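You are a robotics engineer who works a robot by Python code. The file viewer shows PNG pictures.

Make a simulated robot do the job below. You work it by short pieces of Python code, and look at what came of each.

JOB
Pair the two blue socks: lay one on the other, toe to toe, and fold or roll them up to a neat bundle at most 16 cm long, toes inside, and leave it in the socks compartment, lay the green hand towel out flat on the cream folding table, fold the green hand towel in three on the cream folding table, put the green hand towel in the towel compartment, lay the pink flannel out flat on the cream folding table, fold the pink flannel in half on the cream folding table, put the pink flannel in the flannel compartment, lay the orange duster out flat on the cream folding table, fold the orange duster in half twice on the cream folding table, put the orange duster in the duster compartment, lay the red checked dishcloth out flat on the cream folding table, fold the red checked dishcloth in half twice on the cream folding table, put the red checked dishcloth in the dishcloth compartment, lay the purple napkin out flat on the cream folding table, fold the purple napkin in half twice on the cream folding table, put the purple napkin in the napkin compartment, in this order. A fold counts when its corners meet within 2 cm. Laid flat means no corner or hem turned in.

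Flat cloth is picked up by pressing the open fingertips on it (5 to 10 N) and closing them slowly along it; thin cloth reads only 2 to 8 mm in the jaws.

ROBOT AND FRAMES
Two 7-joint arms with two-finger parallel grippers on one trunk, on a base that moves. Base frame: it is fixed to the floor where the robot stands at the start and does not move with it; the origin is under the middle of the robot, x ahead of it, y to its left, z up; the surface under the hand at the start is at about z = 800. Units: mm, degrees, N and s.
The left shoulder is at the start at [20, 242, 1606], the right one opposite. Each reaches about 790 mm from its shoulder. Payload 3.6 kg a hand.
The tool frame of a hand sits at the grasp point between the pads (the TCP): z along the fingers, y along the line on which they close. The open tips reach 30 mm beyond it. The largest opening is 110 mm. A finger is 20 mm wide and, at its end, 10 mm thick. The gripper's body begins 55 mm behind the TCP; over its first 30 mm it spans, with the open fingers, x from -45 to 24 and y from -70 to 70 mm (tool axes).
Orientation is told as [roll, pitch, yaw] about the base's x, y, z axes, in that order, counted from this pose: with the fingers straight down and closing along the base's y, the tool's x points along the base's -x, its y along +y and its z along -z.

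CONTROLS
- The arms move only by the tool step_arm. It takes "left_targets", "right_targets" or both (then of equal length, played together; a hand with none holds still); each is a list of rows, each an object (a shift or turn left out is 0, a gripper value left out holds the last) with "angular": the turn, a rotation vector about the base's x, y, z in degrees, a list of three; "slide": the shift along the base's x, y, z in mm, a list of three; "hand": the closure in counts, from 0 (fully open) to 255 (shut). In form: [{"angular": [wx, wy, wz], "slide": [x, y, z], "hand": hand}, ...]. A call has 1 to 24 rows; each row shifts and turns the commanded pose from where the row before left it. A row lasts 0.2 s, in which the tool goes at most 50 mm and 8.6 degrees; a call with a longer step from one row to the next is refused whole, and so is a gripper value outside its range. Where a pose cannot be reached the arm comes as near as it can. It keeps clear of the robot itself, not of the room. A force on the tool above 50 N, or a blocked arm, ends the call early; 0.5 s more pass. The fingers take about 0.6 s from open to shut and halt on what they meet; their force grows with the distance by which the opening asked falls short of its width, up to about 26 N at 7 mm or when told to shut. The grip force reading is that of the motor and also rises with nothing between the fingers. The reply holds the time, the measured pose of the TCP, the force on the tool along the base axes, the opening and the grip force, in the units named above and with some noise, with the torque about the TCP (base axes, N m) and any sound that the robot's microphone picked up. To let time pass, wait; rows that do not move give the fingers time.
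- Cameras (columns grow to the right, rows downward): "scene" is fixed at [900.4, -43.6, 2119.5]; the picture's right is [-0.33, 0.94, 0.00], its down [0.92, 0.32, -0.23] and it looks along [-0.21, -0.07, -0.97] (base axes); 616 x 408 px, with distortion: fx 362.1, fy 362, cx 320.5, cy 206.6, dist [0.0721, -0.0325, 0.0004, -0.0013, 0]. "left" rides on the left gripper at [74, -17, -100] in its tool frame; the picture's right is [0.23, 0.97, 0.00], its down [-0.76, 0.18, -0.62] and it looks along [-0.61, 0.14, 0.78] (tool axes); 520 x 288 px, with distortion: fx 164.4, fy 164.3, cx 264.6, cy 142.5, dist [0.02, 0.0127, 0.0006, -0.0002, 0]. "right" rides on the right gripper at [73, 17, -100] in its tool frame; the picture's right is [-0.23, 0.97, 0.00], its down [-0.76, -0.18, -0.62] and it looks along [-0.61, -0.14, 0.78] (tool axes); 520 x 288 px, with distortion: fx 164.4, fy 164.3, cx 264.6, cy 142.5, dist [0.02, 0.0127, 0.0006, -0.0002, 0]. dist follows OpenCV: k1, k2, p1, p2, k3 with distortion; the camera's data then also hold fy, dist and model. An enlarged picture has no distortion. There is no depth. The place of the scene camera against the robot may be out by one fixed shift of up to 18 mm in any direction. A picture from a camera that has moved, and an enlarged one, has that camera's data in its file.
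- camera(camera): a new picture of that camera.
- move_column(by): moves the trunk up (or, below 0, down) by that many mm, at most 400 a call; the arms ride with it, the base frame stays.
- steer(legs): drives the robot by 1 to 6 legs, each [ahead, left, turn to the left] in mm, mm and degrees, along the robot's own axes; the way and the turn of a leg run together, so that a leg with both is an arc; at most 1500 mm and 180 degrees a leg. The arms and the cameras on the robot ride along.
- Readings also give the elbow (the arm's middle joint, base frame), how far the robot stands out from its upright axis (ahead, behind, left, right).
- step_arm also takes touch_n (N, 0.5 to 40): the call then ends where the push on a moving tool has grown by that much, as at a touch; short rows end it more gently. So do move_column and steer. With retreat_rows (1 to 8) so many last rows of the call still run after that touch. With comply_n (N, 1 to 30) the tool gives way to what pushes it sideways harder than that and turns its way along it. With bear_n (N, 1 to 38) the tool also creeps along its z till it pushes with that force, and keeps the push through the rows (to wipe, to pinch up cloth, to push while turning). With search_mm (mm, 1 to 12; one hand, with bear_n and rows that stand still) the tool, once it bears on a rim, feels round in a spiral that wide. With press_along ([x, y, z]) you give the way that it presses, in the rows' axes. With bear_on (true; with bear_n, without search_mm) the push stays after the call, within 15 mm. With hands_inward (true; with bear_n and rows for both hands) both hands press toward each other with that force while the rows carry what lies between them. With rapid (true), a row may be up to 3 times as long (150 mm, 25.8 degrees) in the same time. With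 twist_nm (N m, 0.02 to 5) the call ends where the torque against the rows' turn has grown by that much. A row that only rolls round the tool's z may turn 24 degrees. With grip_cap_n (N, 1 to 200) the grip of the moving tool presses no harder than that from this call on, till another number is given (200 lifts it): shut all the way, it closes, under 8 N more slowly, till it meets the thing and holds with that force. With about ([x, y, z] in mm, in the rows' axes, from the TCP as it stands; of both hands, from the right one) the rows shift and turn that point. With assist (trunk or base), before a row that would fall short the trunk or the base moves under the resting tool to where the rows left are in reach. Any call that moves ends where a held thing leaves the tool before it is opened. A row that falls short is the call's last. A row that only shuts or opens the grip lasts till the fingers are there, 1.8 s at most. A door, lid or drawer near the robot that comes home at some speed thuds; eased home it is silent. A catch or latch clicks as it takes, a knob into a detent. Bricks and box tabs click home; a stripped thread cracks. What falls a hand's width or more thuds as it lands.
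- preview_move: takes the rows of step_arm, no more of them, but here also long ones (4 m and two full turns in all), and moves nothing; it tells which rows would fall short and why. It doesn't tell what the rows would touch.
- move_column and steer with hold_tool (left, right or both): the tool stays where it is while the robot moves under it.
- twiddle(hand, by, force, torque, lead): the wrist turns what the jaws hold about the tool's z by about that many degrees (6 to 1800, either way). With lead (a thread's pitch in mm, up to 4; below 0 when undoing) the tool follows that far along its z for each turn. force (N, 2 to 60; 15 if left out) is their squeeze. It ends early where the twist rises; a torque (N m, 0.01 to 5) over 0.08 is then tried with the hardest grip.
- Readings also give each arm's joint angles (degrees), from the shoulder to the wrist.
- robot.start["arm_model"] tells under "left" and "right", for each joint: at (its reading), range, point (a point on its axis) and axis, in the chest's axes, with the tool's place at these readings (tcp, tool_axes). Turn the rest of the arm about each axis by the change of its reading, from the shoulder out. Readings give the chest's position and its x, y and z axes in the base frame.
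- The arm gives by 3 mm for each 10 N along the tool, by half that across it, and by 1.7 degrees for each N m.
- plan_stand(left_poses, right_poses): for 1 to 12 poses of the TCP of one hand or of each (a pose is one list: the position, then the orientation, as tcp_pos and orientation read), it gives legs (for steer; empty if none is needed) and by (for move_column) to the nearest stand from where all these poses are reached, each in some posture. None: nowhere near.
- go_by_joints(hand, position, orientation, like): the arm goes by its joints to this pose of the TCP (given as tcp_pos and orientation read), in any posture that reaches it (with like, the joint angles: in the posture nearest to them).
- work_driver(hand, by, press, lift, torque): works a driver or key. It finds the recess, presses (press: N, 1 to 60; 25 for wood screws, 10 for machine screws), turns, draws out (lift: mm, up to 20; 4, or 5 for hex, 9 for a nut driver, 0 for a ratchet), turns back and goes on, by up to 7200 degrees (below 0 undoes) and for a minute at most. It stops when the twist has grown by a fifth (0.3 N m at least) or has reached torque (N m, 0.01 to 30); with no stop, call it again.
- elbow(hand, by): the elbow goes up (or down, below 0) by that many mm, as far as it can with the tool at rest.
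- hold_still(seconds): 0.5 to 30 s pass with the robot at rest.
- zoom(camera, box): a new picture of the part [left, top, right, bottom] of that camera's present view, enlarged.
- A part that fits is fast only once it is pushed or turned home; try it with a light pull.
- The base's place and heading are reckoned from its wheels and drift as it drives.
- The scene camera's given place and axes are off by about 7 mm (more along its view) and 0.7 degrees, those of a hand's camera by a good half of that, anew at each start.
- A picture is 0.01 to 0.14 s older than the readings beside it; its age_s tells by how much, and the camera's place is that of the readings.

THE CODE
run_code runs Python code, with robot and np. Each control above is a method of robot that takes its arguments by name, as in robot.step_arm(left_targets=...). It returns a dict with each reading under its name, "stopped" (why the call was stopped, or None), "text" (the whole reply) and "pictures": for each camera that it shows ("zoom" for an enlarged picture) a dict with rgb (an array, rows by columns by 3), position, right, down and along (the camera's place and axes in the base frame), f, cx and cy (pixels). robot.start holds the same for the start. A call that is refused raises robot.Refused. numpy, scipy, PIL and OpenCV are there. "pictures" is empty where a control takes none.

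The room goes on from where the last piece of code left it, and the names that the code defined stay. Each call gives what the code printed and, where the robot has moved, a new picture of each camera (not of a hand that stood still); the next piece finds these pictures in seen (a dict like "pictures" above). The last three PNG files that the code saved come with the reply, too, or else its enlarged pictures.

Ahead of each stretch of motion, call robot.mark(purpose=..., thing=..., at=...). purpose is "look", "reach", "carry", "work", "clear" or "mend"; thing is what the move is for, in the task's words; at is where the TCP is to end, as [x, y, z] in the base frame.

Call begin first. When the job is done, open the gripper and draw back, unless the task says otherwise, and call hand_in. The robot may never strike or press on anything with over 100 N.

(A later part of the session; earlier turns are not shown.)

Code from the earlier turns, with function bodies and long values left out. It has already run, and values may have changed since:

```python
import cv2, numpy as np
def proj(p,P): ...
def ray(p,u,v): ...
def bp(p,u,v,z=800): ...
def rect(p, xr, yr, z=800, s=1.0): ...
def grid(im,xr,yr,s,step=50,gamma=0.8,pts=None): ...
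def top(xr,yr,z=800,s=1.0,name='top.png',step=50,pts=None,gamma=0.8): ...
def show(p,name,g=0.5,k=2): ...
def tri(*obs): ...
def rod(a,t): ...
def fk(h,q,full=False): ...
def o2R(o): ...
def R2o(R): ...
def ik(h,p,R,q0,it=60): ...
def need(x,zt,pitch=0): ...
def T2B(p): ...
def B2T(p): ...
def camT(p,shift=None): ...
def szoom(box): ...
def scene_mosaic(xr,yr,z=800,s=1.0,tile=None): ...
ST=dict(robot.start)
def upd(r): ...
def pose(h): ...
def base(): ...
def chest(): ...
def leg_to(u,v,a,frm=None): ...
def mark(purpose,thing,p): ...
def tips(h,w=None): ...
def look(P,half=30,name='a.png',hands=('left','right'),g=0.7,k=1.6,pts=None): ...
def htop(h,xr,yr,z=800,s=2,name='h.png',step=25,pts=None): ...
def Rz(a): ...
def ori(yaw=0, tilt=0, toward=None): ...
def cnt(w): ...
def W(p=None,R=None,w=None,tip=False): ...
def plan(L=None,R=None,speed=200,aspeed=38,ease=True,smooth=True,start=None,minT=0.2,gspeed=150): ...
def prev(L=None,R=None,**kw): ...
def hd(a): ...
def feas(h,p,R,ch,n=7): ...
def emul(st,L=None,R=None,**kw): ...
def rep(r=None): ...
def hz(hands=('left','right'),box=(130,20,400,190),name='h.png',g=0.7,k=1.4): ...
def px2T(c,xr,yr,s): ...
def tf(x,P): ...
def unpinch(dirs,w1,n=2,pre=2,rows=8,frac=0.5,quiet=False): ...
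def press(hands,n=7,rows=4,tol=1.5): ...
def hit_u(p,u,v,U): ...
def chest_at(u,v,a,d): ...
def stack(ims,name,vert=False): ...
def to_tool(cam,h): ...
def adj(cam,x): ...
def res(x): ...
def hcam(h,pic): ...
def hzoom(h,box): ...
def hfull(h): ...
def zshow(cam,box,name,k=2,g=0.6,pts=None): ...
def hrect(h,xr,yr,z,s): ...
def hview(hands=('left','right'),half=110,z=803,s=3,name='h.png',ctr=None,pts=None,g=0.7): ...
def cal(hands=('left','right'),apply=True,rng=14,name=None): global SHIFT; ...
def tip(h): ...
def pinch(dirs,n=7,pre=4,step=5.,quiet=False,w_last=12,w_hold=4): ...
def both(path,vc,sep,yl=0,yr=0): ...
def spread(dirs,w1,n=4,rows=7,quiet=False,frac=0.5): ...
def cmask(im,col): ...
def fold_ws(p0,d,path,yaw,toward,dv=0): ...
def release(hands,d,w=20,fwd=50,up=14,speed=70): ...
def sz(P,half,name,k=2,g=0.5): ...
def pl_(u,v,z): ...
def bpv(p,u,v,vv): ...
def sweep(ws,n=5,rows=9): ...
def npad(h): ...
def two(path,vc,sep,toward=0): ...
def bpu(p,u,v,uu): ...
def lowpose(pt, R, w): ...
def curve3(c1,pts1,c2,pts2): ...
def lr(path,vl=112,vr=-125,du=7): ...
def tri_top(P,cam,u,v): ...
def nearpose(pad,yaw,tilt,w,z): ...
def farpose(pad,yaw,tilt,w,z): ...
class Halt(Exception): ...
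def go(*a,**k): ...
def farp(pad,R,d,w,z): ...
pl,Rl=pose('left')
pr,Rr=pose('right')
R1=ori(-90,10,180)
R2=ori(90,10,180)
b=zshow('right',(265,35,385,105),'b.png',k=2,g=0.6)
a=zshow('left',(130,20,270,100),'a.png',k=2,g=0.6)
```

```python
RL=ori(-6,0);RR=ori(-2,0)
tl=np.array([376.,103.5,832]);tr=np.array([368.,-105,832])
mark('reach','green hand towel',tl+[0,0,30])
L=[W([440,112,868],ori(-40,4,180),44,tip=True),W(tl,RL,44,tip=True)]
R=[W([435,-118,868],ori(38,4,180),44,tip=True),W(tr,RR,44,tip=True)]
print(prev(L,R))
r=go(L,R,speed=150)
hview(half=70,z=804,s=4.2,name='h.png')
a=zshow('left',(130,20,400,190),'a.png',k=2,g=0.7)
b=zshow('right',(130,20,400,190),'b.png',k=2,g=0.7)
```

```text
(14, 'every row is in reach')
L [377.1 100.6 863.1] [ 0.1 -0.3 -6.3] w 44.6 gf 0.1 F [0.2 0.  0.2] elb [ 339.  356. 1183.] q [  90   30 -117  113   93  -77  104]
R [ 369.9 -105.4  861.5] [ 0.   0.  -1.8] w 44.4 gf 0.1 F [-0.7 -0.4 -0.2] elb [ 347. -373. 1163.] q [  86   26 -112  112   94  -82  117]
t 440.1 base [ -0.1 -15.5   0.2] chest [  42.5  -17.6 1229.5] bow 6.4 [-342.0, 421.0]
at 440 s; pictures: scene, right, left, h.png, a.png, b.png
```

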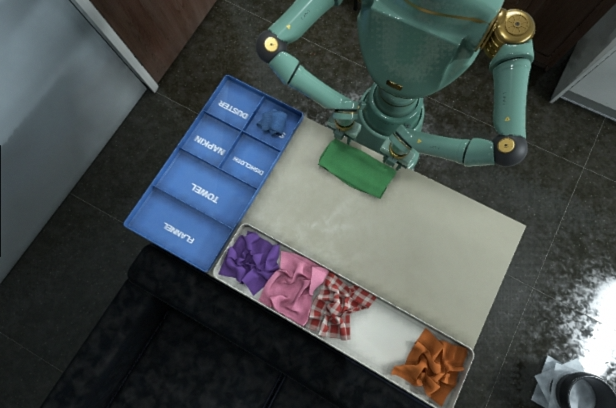

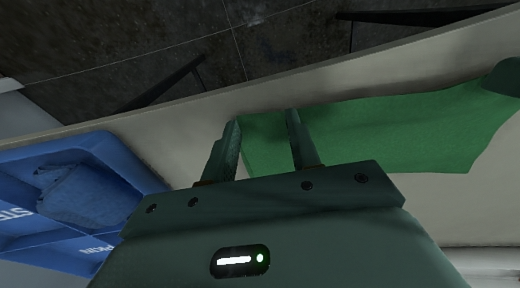

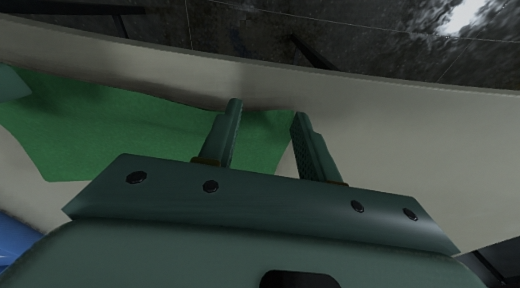

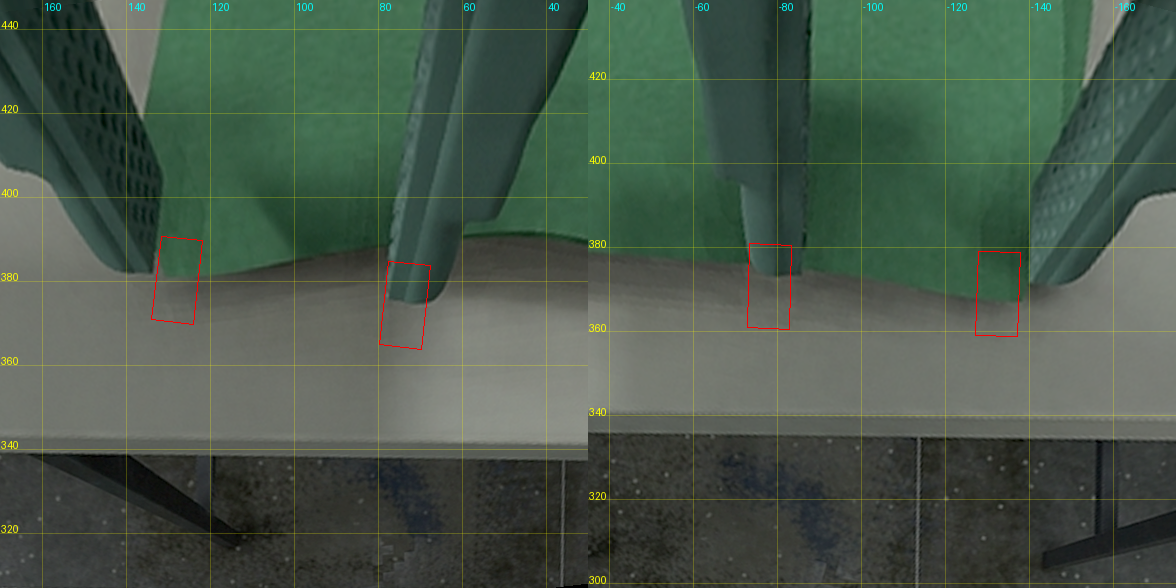

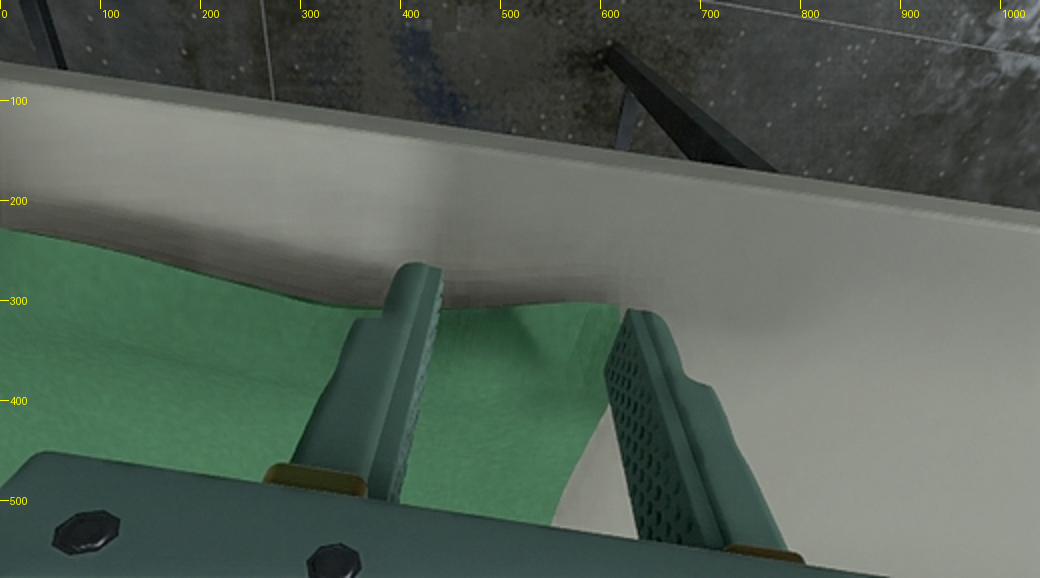

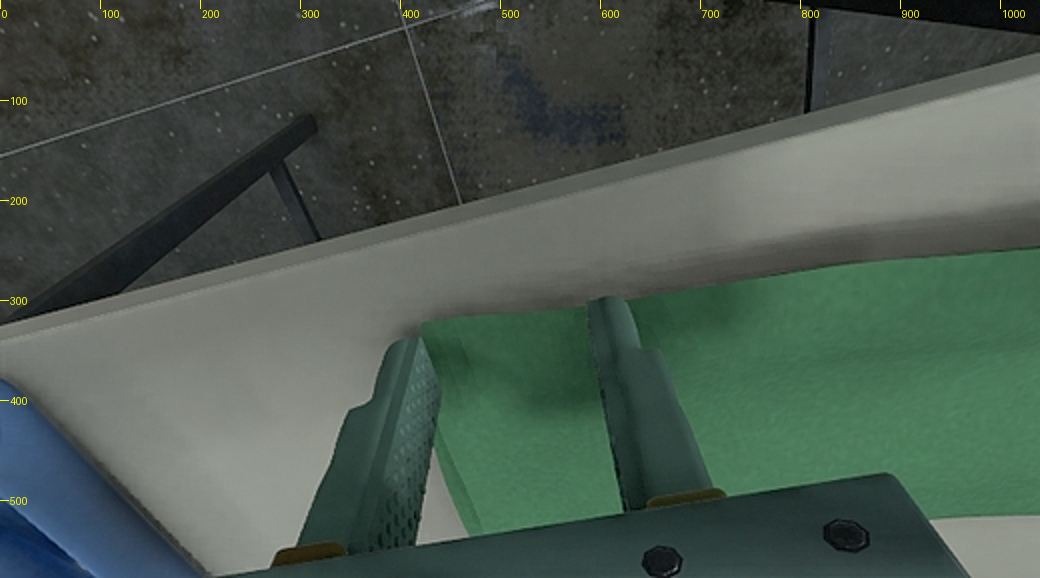

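```python
cal(name='c.png',apply=False)
im=top((330,540),(-180,180),z=808,s=3.2,name='top.png',step=20)
a=zshow('left',(0,30,330,210),'a.png',k=2,g=0.45)
```

```text
left at [399.  98. 925.] facing 0.39 score 0.033 offset [-3.  2.] [ 4.  5. -0.  3.]
right at [ 392. -106.  924.] facing 0.38 score 0.054 offset [0. 0.] [5. 9. 2. 6.]
at 440 s; pictures: c.png, top.png, a.png
```

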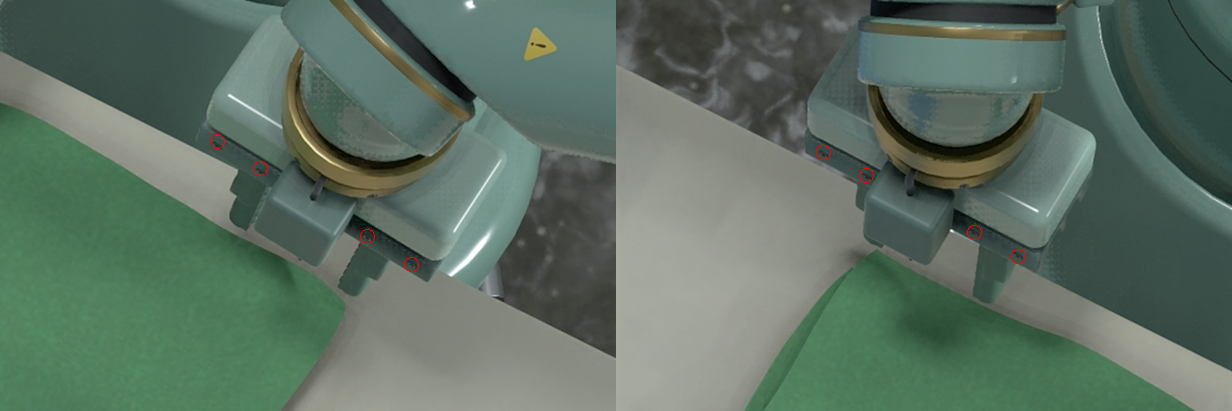

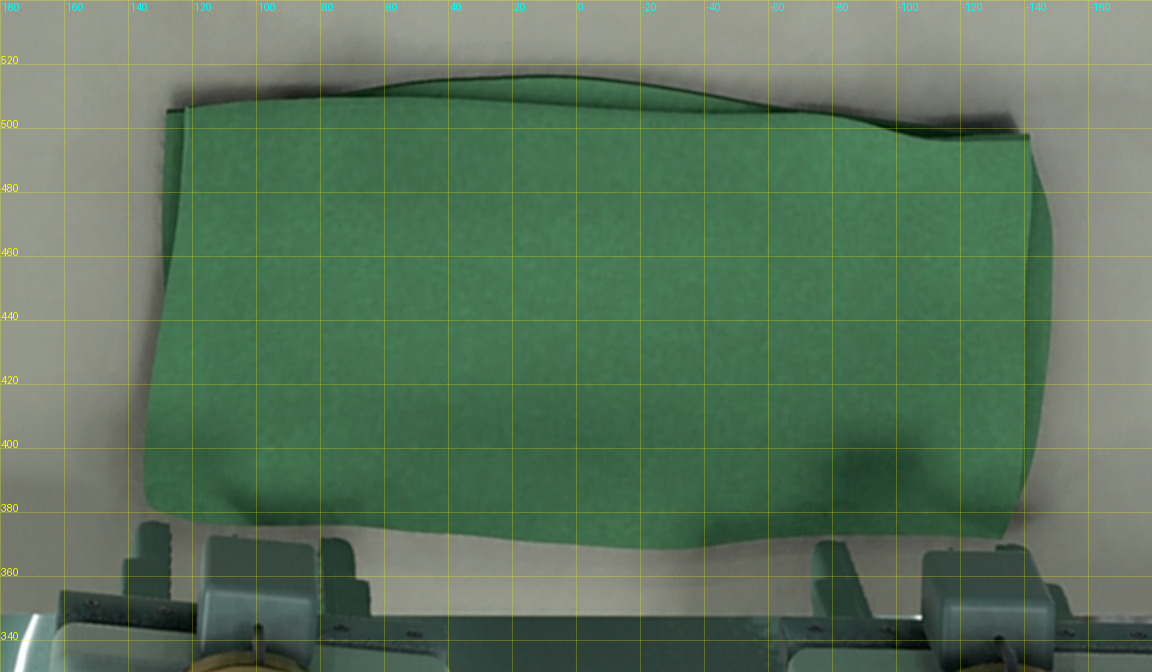

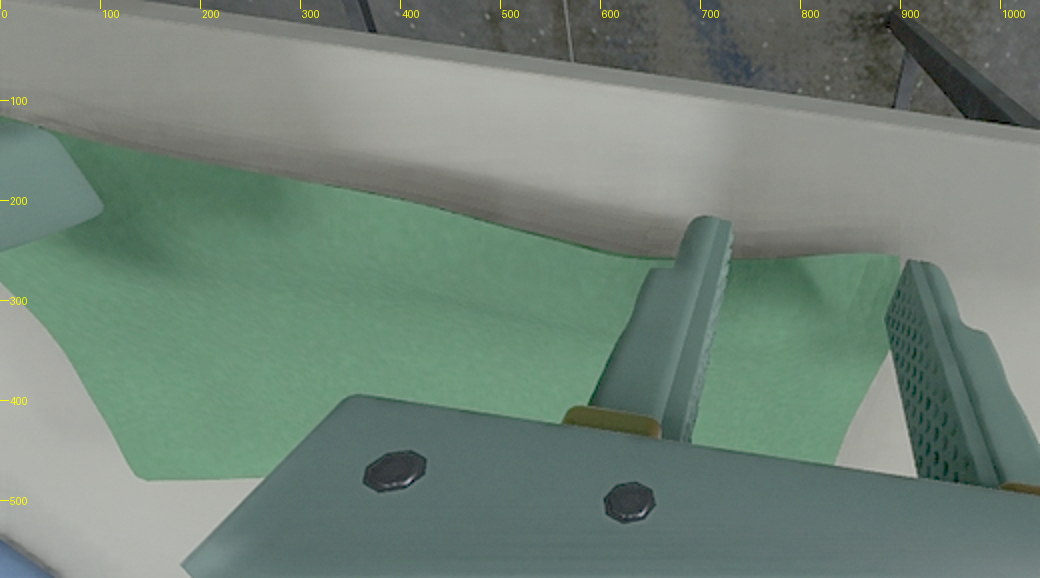

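```python
def npose(h,P,t,w,dy=0):
    # near finger's pad edge at P, fingers leaning forward by t
    yaw=(-90 if h=='left' else 90)+dy
    R=ori(yaw,t,dy);e=Rz(dy)@np.array([np.cos(np.radians(t)),0,np.sin(np.radians(t))])
    return W(np.array(P,float)+e*w/2,R,w,tip=True)
def npad(h):
    p,R=pose(h);e=R[:,1]*np.sign(R[0,1]);w=ST[h+'_grip_width'];c=p+30*R[:,2]
    return (c-e*w/2).round(1),(c+e*w/2).round(1)
L=[W([388,108,850],ori(-48,8,0),60,tip=True),npose('left',[369,113,826],16,75),npose('left',[371,113,807],16,75)]
R=[W([380,-108,848],ori(45,7,0),60,tip=True),npose('right',[359,-106,826],13,75),npose('right',[361,-106,807],13,75)]
print(prev(L,R))
mark('reach','green hand towel',L[-1][0])
r=go(L,R,speed=[150,150,60])
print(npad('left'),npad('right'))
a=zshow('left',(130,20,400,170),'a.png',k=2,g=0.6)
b=zshow('right',(130,20,400,170),'b.png',k=2,g=0.6)
```

```text
(14, 'every row is in reach')
L [397.5 115.2 845.6] [ 15.6   0.  -89.7] w 75.3 gf 0.0 F [-0.2  0.4  0. ] elb [ 338.  360. 1180.] q [  90   31 -123  117   69  -75   34]
R [ 390.4 -106.4  844.6] [-12.7  -0.2  90. ] w 75.0 gf 0.0 F [-0.5 -0.1 -0.2] elb [ 345. -369. 1154.] q [  85   25 -116  113   76  -81   34]
t 443.7 base [ -0.1 -15.5   0.2] chest [  42.5  -17.5 1229.5] bow 6.4 [-342.0, 421.0]
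(array([369.3, 115.1, 806.6]), array([441.8, 115.4, 826.8])) (array([ 360.5, -106.3,  807.1]), array([ 433.6, -106.3,  823.6]))
at 444 s; pictures: scene, right, left, a.png, b.png
```

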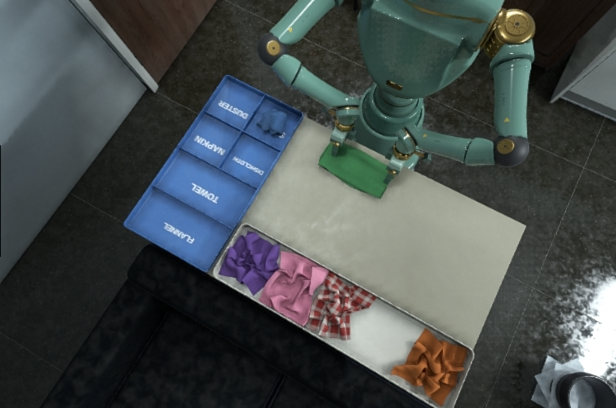

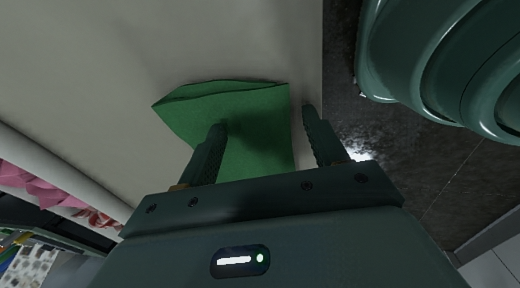

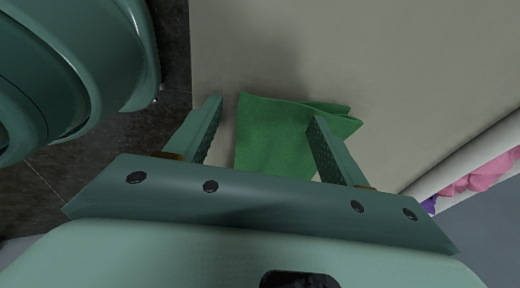

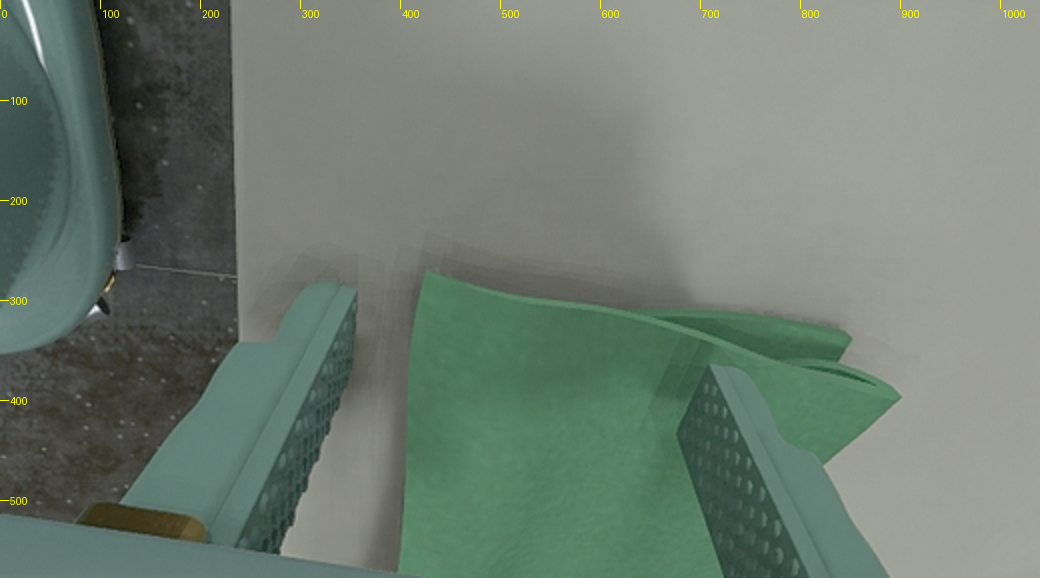

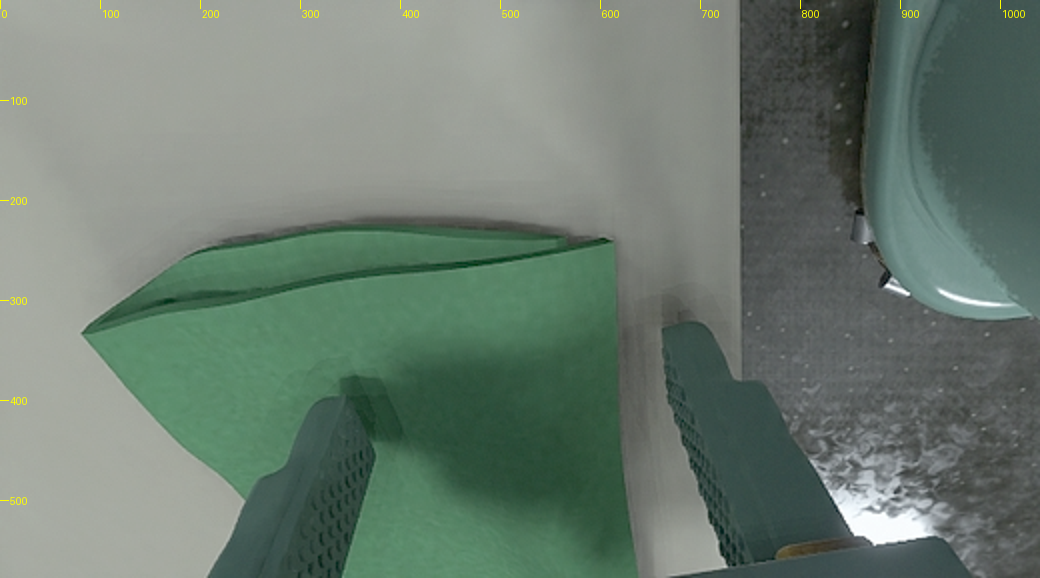

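```python
L=[npose('left',P,16,75) for P in([374,114,802.6],[383,114,802.6],[387.5,114,808],[392,114,820],[401,114,828])]
R=[npose('right',P,13,75) for P in([365,-107,802.3],[375,-107,802.3],[379,-107,805],[383,-107,813],[392,-107,819])]
mark('work','green hand towel',L[-1][0])
r=go(L,R,speed=22)
print(npad('left'),npad('right'))
a=zshow('left',(170,50,380,170),'a.png',k=2,g=0.6)
b=zshow('right',(140,50,350,170),'b.png',k=2,g=0.6)
top((330,540),(-180,180),z=808,s=3.2,name='top.png',step=20)
```

```text
L [428.1 113.7 867.5] [ 16.3  -0.2 -89.8] w 75.3 gf 0.1 F [-0.1  0.1  0.2] elb [ 339.  362. 1199.] q [  93   31 -121  114   74  -73   28]
R [ 421.  -106.6  858. ] [-13.4   0.   89.5] w 75.4 gf 0.1 F [0.5 0.3 0.4] elb [ 349. -369. 1165.] q [  86   25 -114  109   79  -80   29]
t 446.5 base [ -0.1 -15.5   0.2] chest [  42.5  -17.5 1229.5] bow 6.4 [-342.0, 421.0]
(array([400.4, 113.5, 828.1]), array([472.7, 113.8, 849.3])) (array([ 391.2, -106.3,  820.1]), array([ 464.6, -106.9,  837.6]))
at 446 s; pictures: scene, right, left, a.png, b.png, top.png
```

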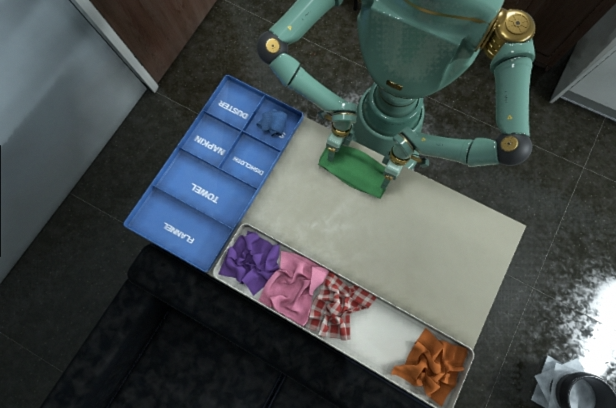

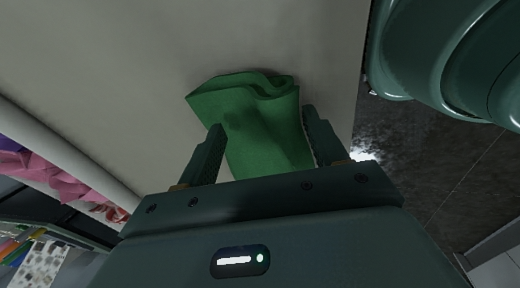

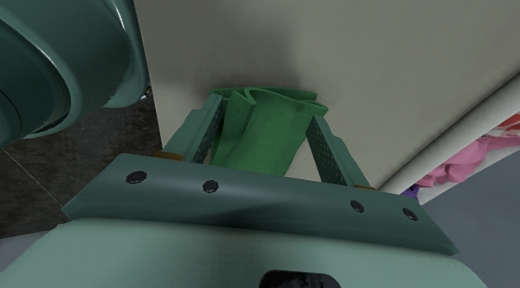

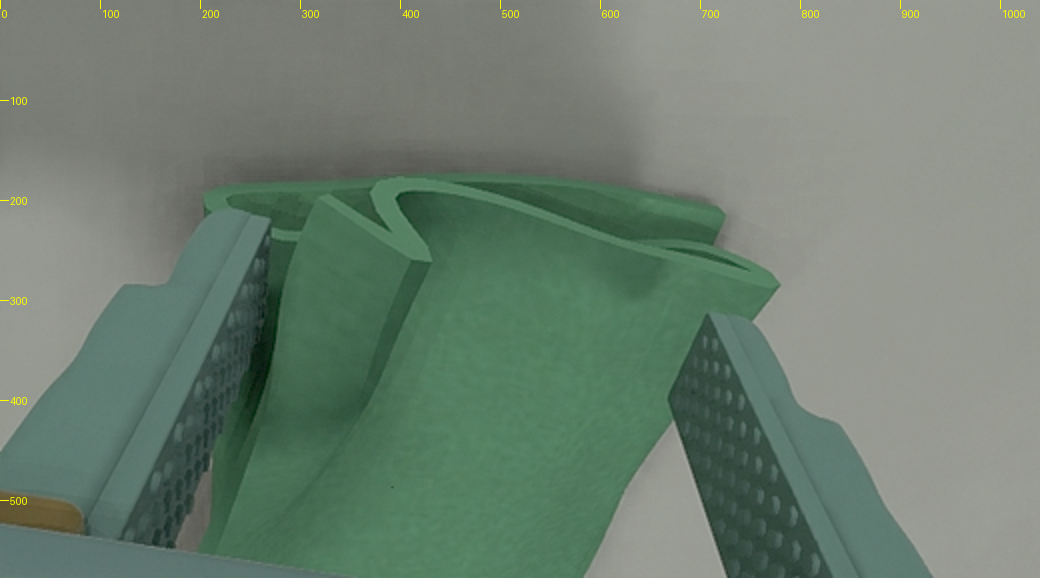

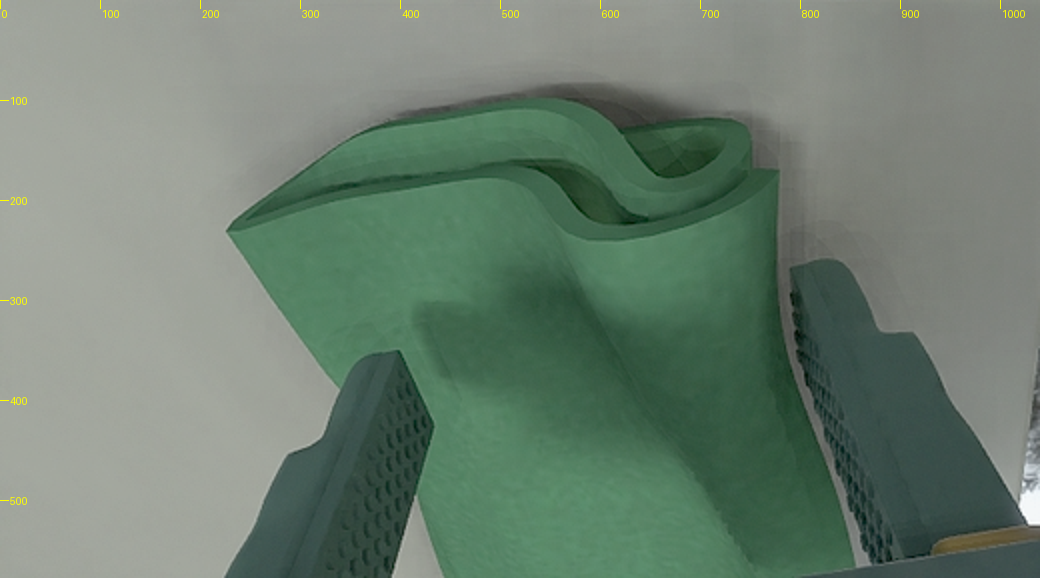

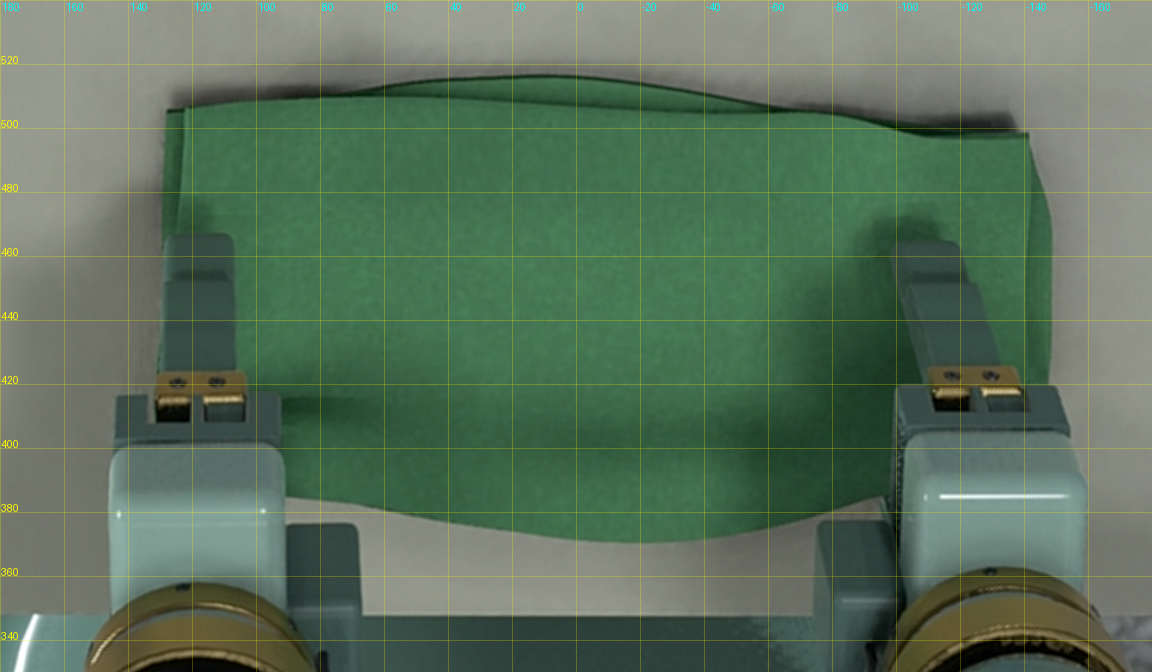

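```python
print(b['position'],a['position'])
print('R flap')
for q in [(762,172),(720,205),(660,228),(600,232),(565,205),(535,177),(490,172),(400,184),(300,203),(232,228)]:
    print(q,bpv(b,*q,-136).round(0),bpv(b,*q,-140).round(0))
print('R middle')
for q in [(640,128),(700,123),(738,135),(725,165),(680,187),(645,180),(610,135),(560,105),(480,108),(380,128)]:
    print(q,bpv(b,*q,-141).round(0),bpv(b,*q,-146).round(0))
print('L flap')
for q in [(327,197),(375,228),(422,255),(400,225),(380,193),(410,183),(480,193),(560,220),(640,247),(775,283)]:
    print(q,bpv(a,*q,128).round(0),bpv(a,*q,133).round(0))
print('L lower')
for q in [(290,236),(230,215),(212,198),(260,188),(500,180),(720,212)]:
    print(q,bpv(a,*q,125).round(0),bpv(a,*q,129).round(0))
```

```text
[ 376.  -185.6  951.8] [383.9 184.1 953.8]
R flap
(762, 172) [ 393. -136.  824.] [ 392. -140.  834.]
(720, 205) [ 399. -136.  835.] [ 397. -140.  844.]
(660, 228) [ 407. -136.  840.] [ 405. -140.  849.]
(600, 232) [ 417. -136.  839.] [ 414. -140.  848.]
(565, 205) [ 427. -136.  826.] [ 423. -140.  836.]
(535, 177) [ 438. -136.  810.] [ 433. -140.  821.]
(490, 172) [ 450. -136.  803.] [ 444. -140.  815.]
(400, 184) [ 473. -136.  801.] [ 465. -140.  813.]
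(300, 203) [ 498. -136.  802.] [ 488. -140.  814.]
(232, 228) [ 511. -136.  811.] [ 500. -140.  823.]
R middle
(640, 128) [ 416. -141.  808.] [ 412. -146.  824.]
(700, 123) [ 405. -141.  811.] [ 401. -146.  826.]
(738, 135) [ 397. -141.  820.] [ 395. -146.  835.]
(725, 165) [ 398. -141.  832.] [ 395. -146.  846.]
(680, 187) [ 404. -141.  838.] [ 400. -146.  851.]
(645, 180) [ 410. -141.  833.] [ 406. -146.  847.]
(610, 135) [ 422. -141.  809.] [ 417. -146.  825.]
(560, 105) [ 439. -141.  783.] [ 432. -146.  802.]
(480, 108) [ 462. -141.  773.] [ 453. -146.  793.]
(380, 128) [ 490. -141.  773.] [ 477. -146.  793.]
L flap
(327, 197) [409. 128. 824.] [407. 133. 835.]
(375, 228) [416. 128. 834.] [413. 133. 845.]
(422, 255) [422. 128. 842.] [419. 133. 852.]
(400, 225) [421. 128. 832.] [417. 133. 843.]
(380, 193) [420. 128. 820.] [416. 133. 832.]
(410, 183) [426. 128. 813.] [423. 133. 826.]
(480, 193) [440. 128. 814.] [435. 133. 827.]
(560, 220) [454. 128. 823.] [448. 133. 834.]
(640, 247) [468. 128. 831.] [460. 133. 842.]
(775, 283) [493. 128. 841.] [484. 133. 851.]
L lower
(290, 236) [402. 125. 834.] [401. 129. 842.]
(230, 215) [394. 125. 828.] [393. 129. 836.]
(212, 198) [391. 125. 822.] [390. 129. 831.]
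(260, 188) [399. 125. 816.] [398. 129. 825.]
(500, 180) [450. 125. 798.] [446. 129. 809.]
(720, 212) [506. 125. 801.] [498. 129. 811.]
at 446 s; pictures: none, as the robot has not moved
```

```python
L=[npose('left',[401,114,827],12,68),npose('left',[402,114,823],8,60),npose('left',[403,114,817],4.5,56)]
R=[npose('right',P,13,w) for P,w in(([393.5,-107,830],75),([399,-108,837],72),([409,-110,839],68))]
mark('work','green hand towel',L[-1][0])
r=go(L,R,speed=22,gspeed=30)
print(npad('left'),npad('right'))
a=zshow('left',(170,50,380,170),'a.png',k=2,g=0.6)
b=zshow('right',(150,40,360,160),'b.png',k=2,g=0.6)
```

```text
L [428.3 114.4 849.2] [  4.5   0.1 -90.1] w 56.4 gf 0.1 F [ 0.3  0.1 -0.2] elb [ 346.  350. 1191.] q [  92   29 -120  104   90  -70   12]
R [ 435.2 -109.7  874.6] [-12.9   0.3  90.3] w 68.6 gf 0.0 F [0.2 0.6 0.7] elb [ 349. -370. 1178.] q [  89   26 -113  108   83  -80   24]
t 448.5 base [ -0.1 -15.5   0.2] chest [  42.6  -17.5 1229.5] bow 6.4 [-342.0, 421.0]
(array([402.5, 114.5, 817.1]), array([458.8, 114.4, 821.5])) (array([ 408.5, -110.1,  837.7]), array([ 475.4, -109.6,  853. ]))
at 448 s; pictures: scene, right, left, a.png, b.png
```

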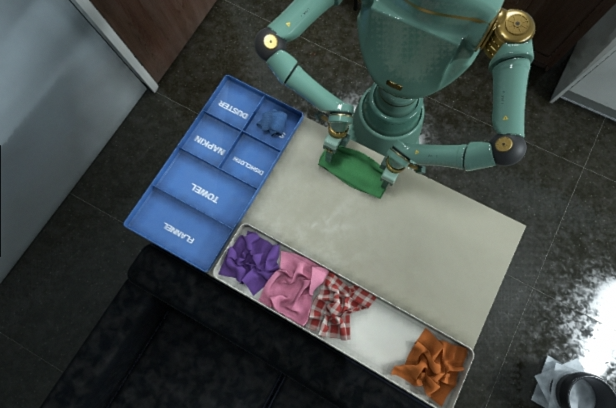

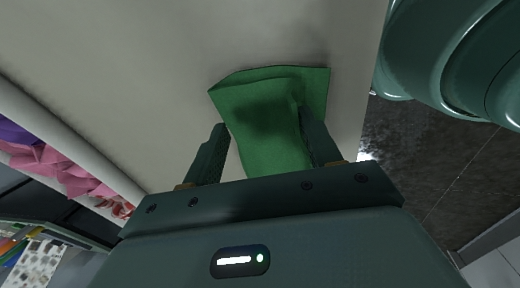

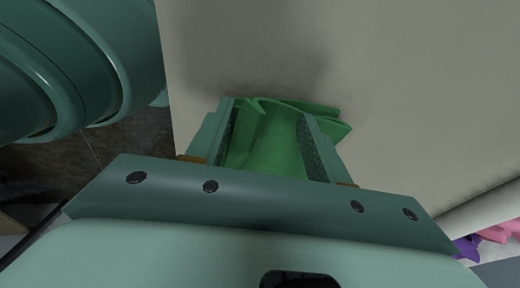

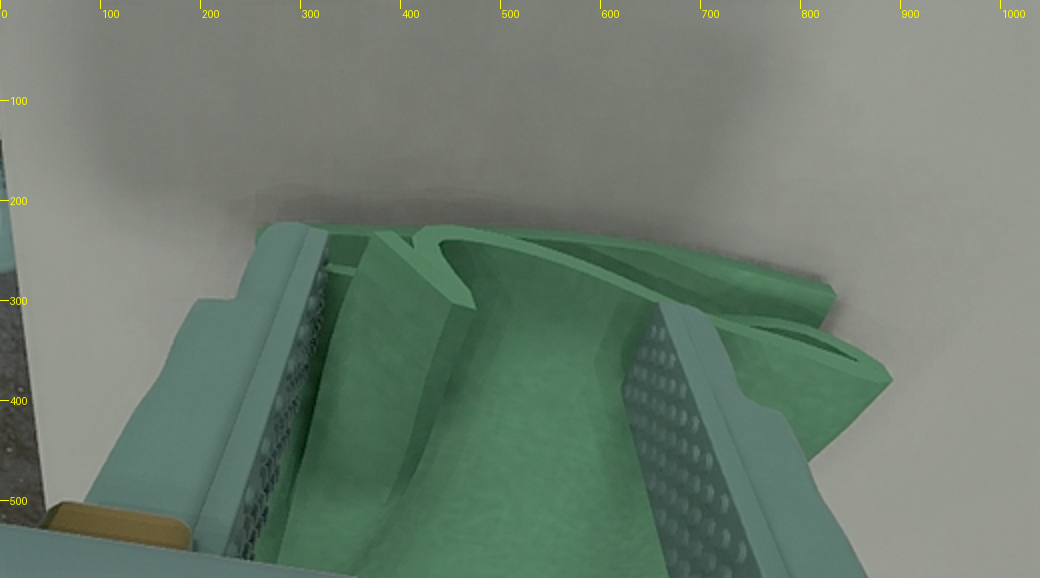

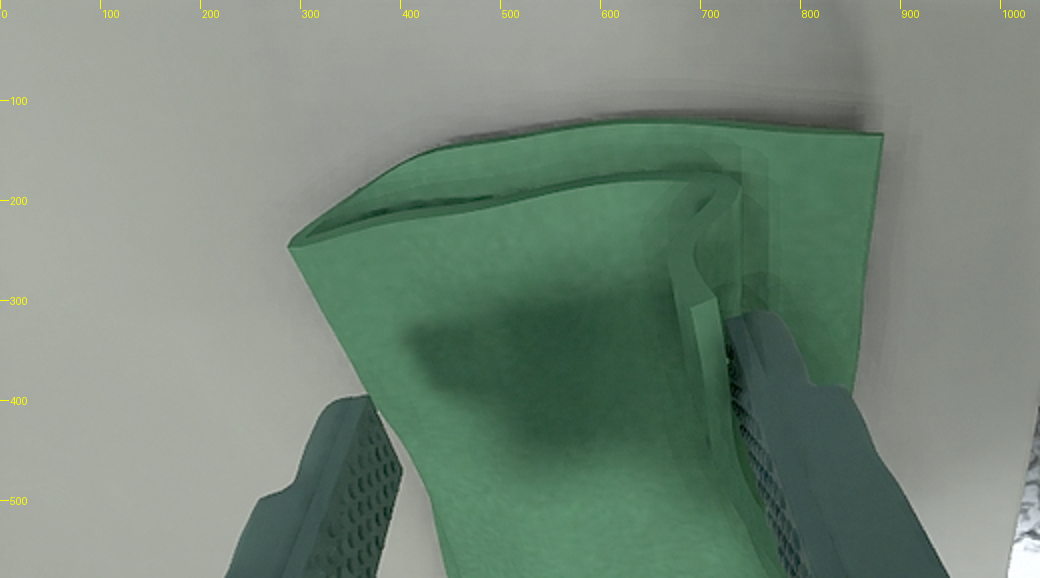

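```python
mark('work','green hand towel',pose('left')[0]+[7,0,-8])
r=press(['left'],n=5,rows=5)
print(npad('left'),B2T(ST['left_contact_force']),[ (k,B2T(v).round(3)) for k,v in ST.items() if 'left' in k and 'torque' in k])
a=zshow('left',(170,50,380,170),'a.png',k=2,g=0.6)
```

```text
(array([402.7, 115. , 807.6]), array([458.8, 114.8, 812. ])) [-0.7  0.4  3. ] [('left_ft_torque', array([-0.,  0., -0.]))]
at 451 s; pictures: scene, left, a.png
```

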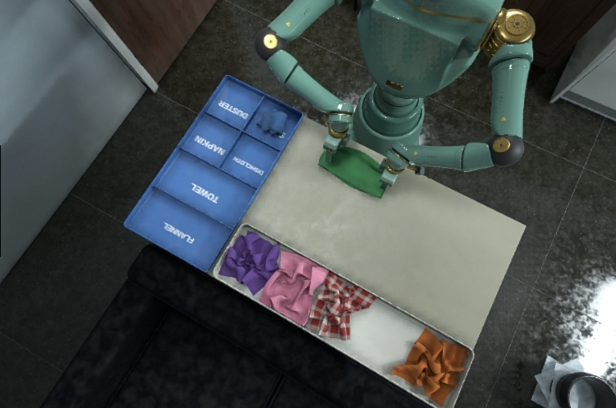

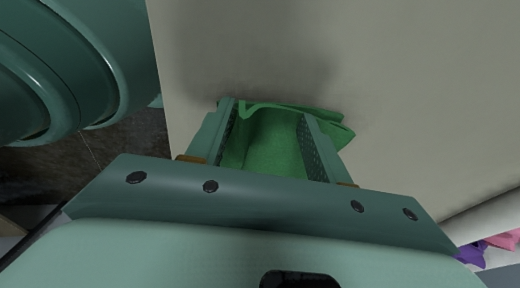

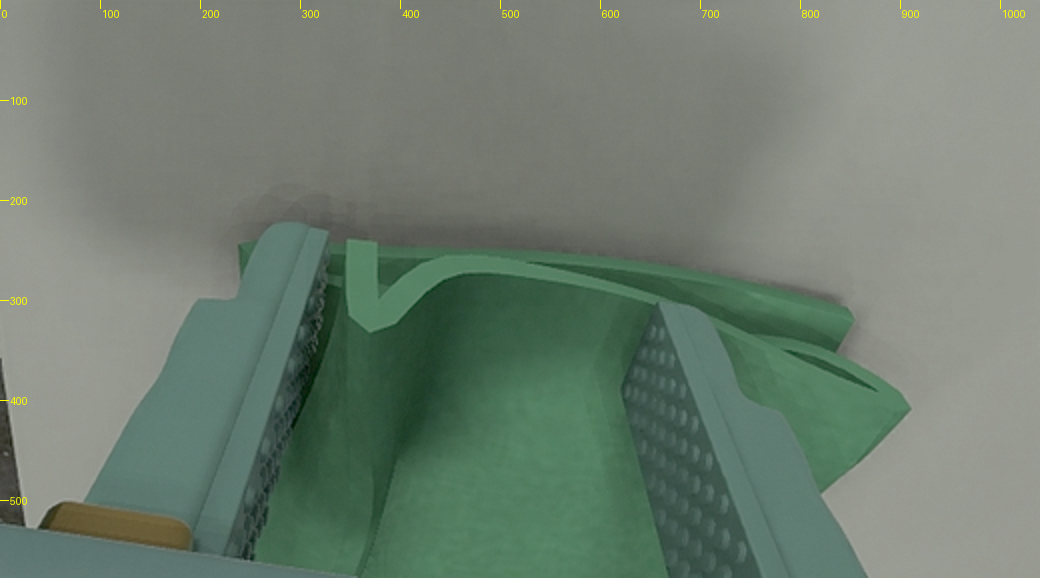

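```python
print(ST['left_ft_torque'],r['text'][:900])
r=spread({'left':[1,0,0]},56+15,n=6,rows=4)
print(npad('left'),ST['left_ft_torque'])
a=zshow('left',(170,50,380,170),'a.png',k=2,g=0.6)
```

```text
[0.0, 0.02, -0.03] time_s: 450.8
left_tcp_pos: [441.2, 45.7, 839.7]
left_orientation: [4.5, 0.0, -99.3]
left_contact_force: [-0.6, 0.5, 3.0]
left_mean force: [-0.69, -0.16, 1.32]
left_ft_torque: [0.0, 0.02, -0.03]
left_grip_width: 56.3
left_gripper_force: 0.0
left_joint angles: [90.2, 28.2, -120.2, 102.8, 89.4, -68.9, 11.4]
left_elbow: [391.9, 291.7, 1184.8]
right_tcp_pos: [412.1, -177.2, 874.7]
right_orientation: [-12.9, 0.3, 81.2]
right_contact_force: [-0.5, 0.8, 0.2]
right_mean force: [-0.57, 0.32, -0.03]
right_ft_torque: [0.0, -0.03, -0.04]
right_grip_width: 68.6
right_gripper_force: 0.0
right_joint angles: [88.7, 25.9, -112.8, 108.0, 83.2, -80.1, 24.5]
right_elbow: [286.1, -420.7, 1177.8]
left joints allow a turn about the tool's z of: [180.0, -160.0]
trunk travel left (down, up): [-342.0, 421.0]
robot x, y, heading: [-2.6, -15.3, -8.9]
stands out: [485.0, 302.0, 440.0, 421.0]
chest position: [39.0, -
L [436.9 114.4 837.7] [  4.4   0.  -90.5] w 70.6 gf 0.1 F [-2.  -0.2  4.6] elb [ 344.  348. 1181.] q [  90   28 -120  101   90  -69    9]
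R [ 434.8 -109.7  874.8] [-12.9   0.3  90.3] w 68.6 gf 0.0 F [ 0.6 -0.4  0.3] elb [ 349. -370. 1178.] q [  89   26 -113  108   83  -80   24]
t 452.1 base [ -0.1 -15.5   0.2] chest [  41.   -18.8 1230.5] bow 6.4 [-342.0, 421.0]
(array([404. , 114.7, 805.1]), array([474.4, 114.1, 810.5])) [-0.01, 0.06, 0.0]
at 452 s; pictures: scene, left, a.png
```

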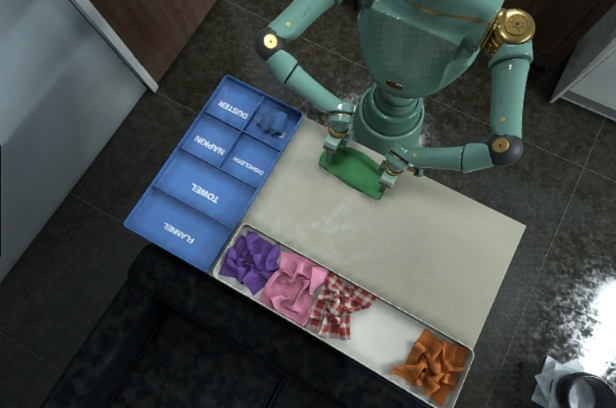

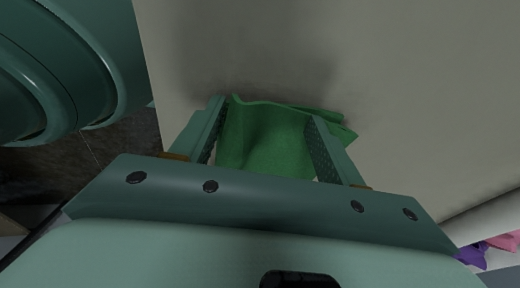

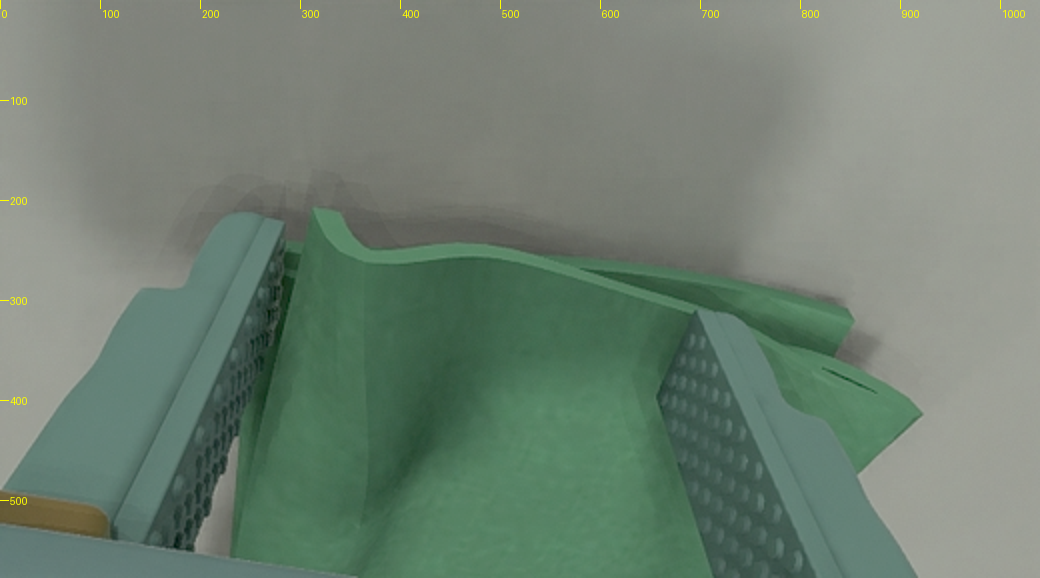

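```python
for uu in (412,415): print('R corner',bpu(b,705,302,uu),'edge further in',bpu(b,722,400,uu))
L=[npose('left',P,t,w) for P,t,w in(([406,114,806],8,71),([409,114,815],12,71),([413,114,826],13,71),([420,114,834],13,70),([429,114,838],13,66))]
mark('reach','green hand towel',L[-1][0])
r=go(L,None,speed=22,gspeed=30,aspeed=12)
print(npad('left'),npad('right'))
a=zshow('left',(170,50,380,170),'a.png',k=2,g=0.6)
```

```text
R corner [ 412.  -132.5  852.5] edge further in [ 412.  -110.1  847.4]
R corner [ 415.  -122.4  832.2] edge further in [415.  -96.2 826.2]
L [453.4 113.6 873.4] [ 13.2   0.  -89.8] w 66.4 gf 0.1 F [-0.3  0.5  0.7] elb [ 342.  360. 1203.] q [  94   30 -119  107   82  -71   18]
R [ 435.1 -109.8  874.6] [-12.9   0.3  90.3] w 68.6 gf 0.1 F [ 0.2 -1.2 -0.4] elb [ 349. -370. 1178.] q [  89   26 -113  108   83  -80   24]
t 455.3 base [ -0.1 -15.5   0.2] chest [  41.6  -17.2 1229.9] bow 6.4 [-343.0, 420.0]
(array([428. , 113.6, 836.6]), array([492.6, 113.8, 851.8])) (array([ 408.4, -110.1,  837.7]), array([ 475.3, -109.7,  853. ]))
at 456 s; pictures: scene, left, a.png
```

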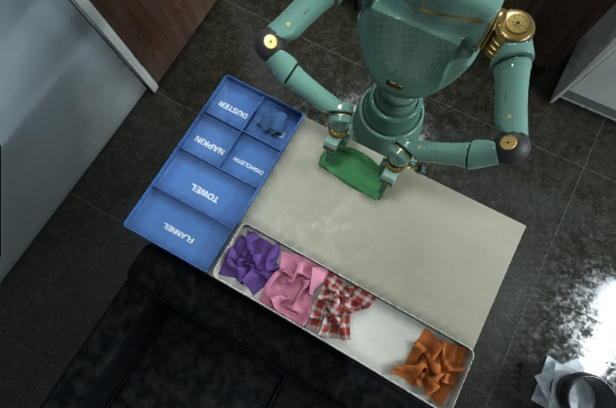

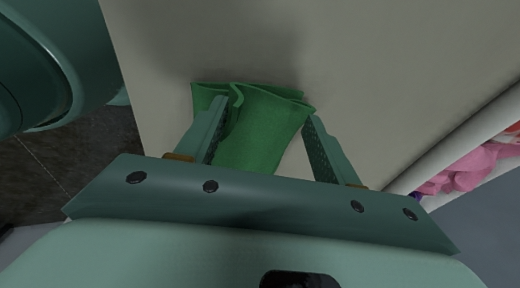

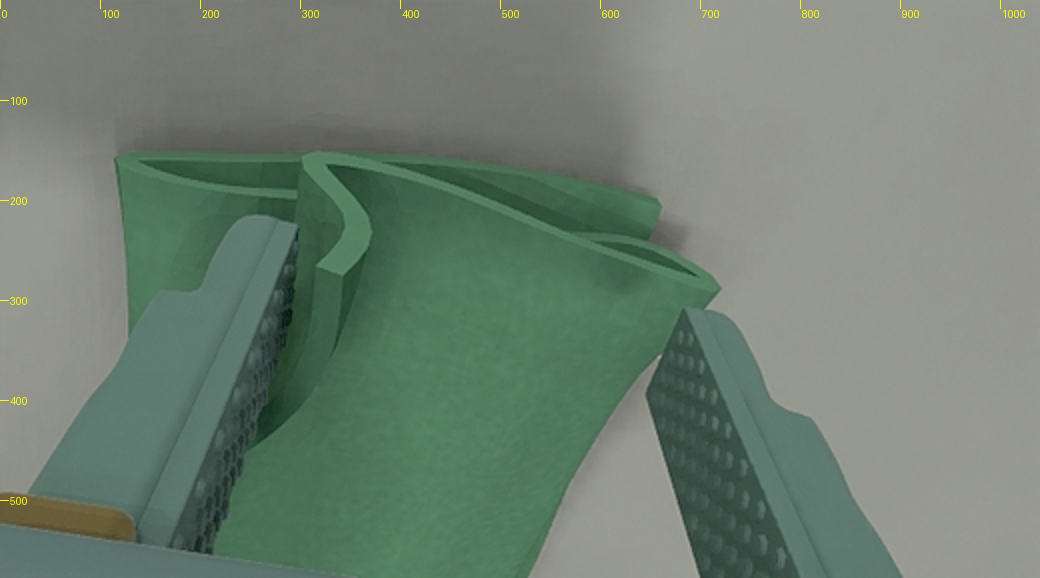

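```python
L=[npose('left',[427,114,834],12,44),npose('left',[427,114,830],11,24),npose('left',[428,114,829],11,8)]
R=[npose('right',[407,-111,834],12,44),npose('right',[407,-112,830],11,24),npose('right',[408,-112,829],11,8)]
L.append((L[-1][0]+[-1.5,0,0],L[-1][1],0));R.append((R[-1][0]+[-1.5,0,0],R[-1][1],0))
mark('reach','green hand towel',L[-1][0])
r=go(L,R,speed=25,gspeed=40,aspeed=12)
r=upd(robot.hold_still(seconds=0.5));rep()
a=zshow('left',(170,50,380,170),'a.png',k=2,g=0.6)
b=zshow('right',(150,50,360,170),'b.png',k=2,g=0.6)
```

```text
L [426.4 114.9 859.7] [ 11.   -0.2 -89.8] w 4.5 gf 2.3 F [-0.4 -0.5  0.7] elb [ 342.  362. 1193.] q [  92   30 -120  111   81  -72   21]
R [ 402.8 -112.3  860.1] [-10.9  -0.2  89.9] w 3.2 gf 25.9 F [-0.4 -0.3 -1. ] elb [ 346. -376. 1167.] q [  87   27 -114  112   81  -80   29]
t 462.7 base [ -0.1 -15.5   0.2] chest [  41.5  -17.3 1229.9] bow 6.4 [-343.0, 420.0]
L [426.4 114.9 859.7] [ 11.   -0.2 -89.8] w 4.5 gf 2.2 F [ 0.4  0.5 -1. ] elb [ 342.  362. 1193.] q [  92   30 -120  111   81  -72   21]
R [ 402.8 -112.3  860.1] [-10.9  -0.2  89.9] w 3.2 gf 26.3 F [-0.6 -0.7  1.1] elb [ 346. -376. 1167.] q [  87   27 -114  112   81  -80   29]
t 463.2 base [ -0.1 -15.5   0.2] chest [  41.5  -17.3 1229.9] bow 6.4 [-343.0, 420.0]
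at 463 s; pictures: scene, right, left, a.png, b.png
```

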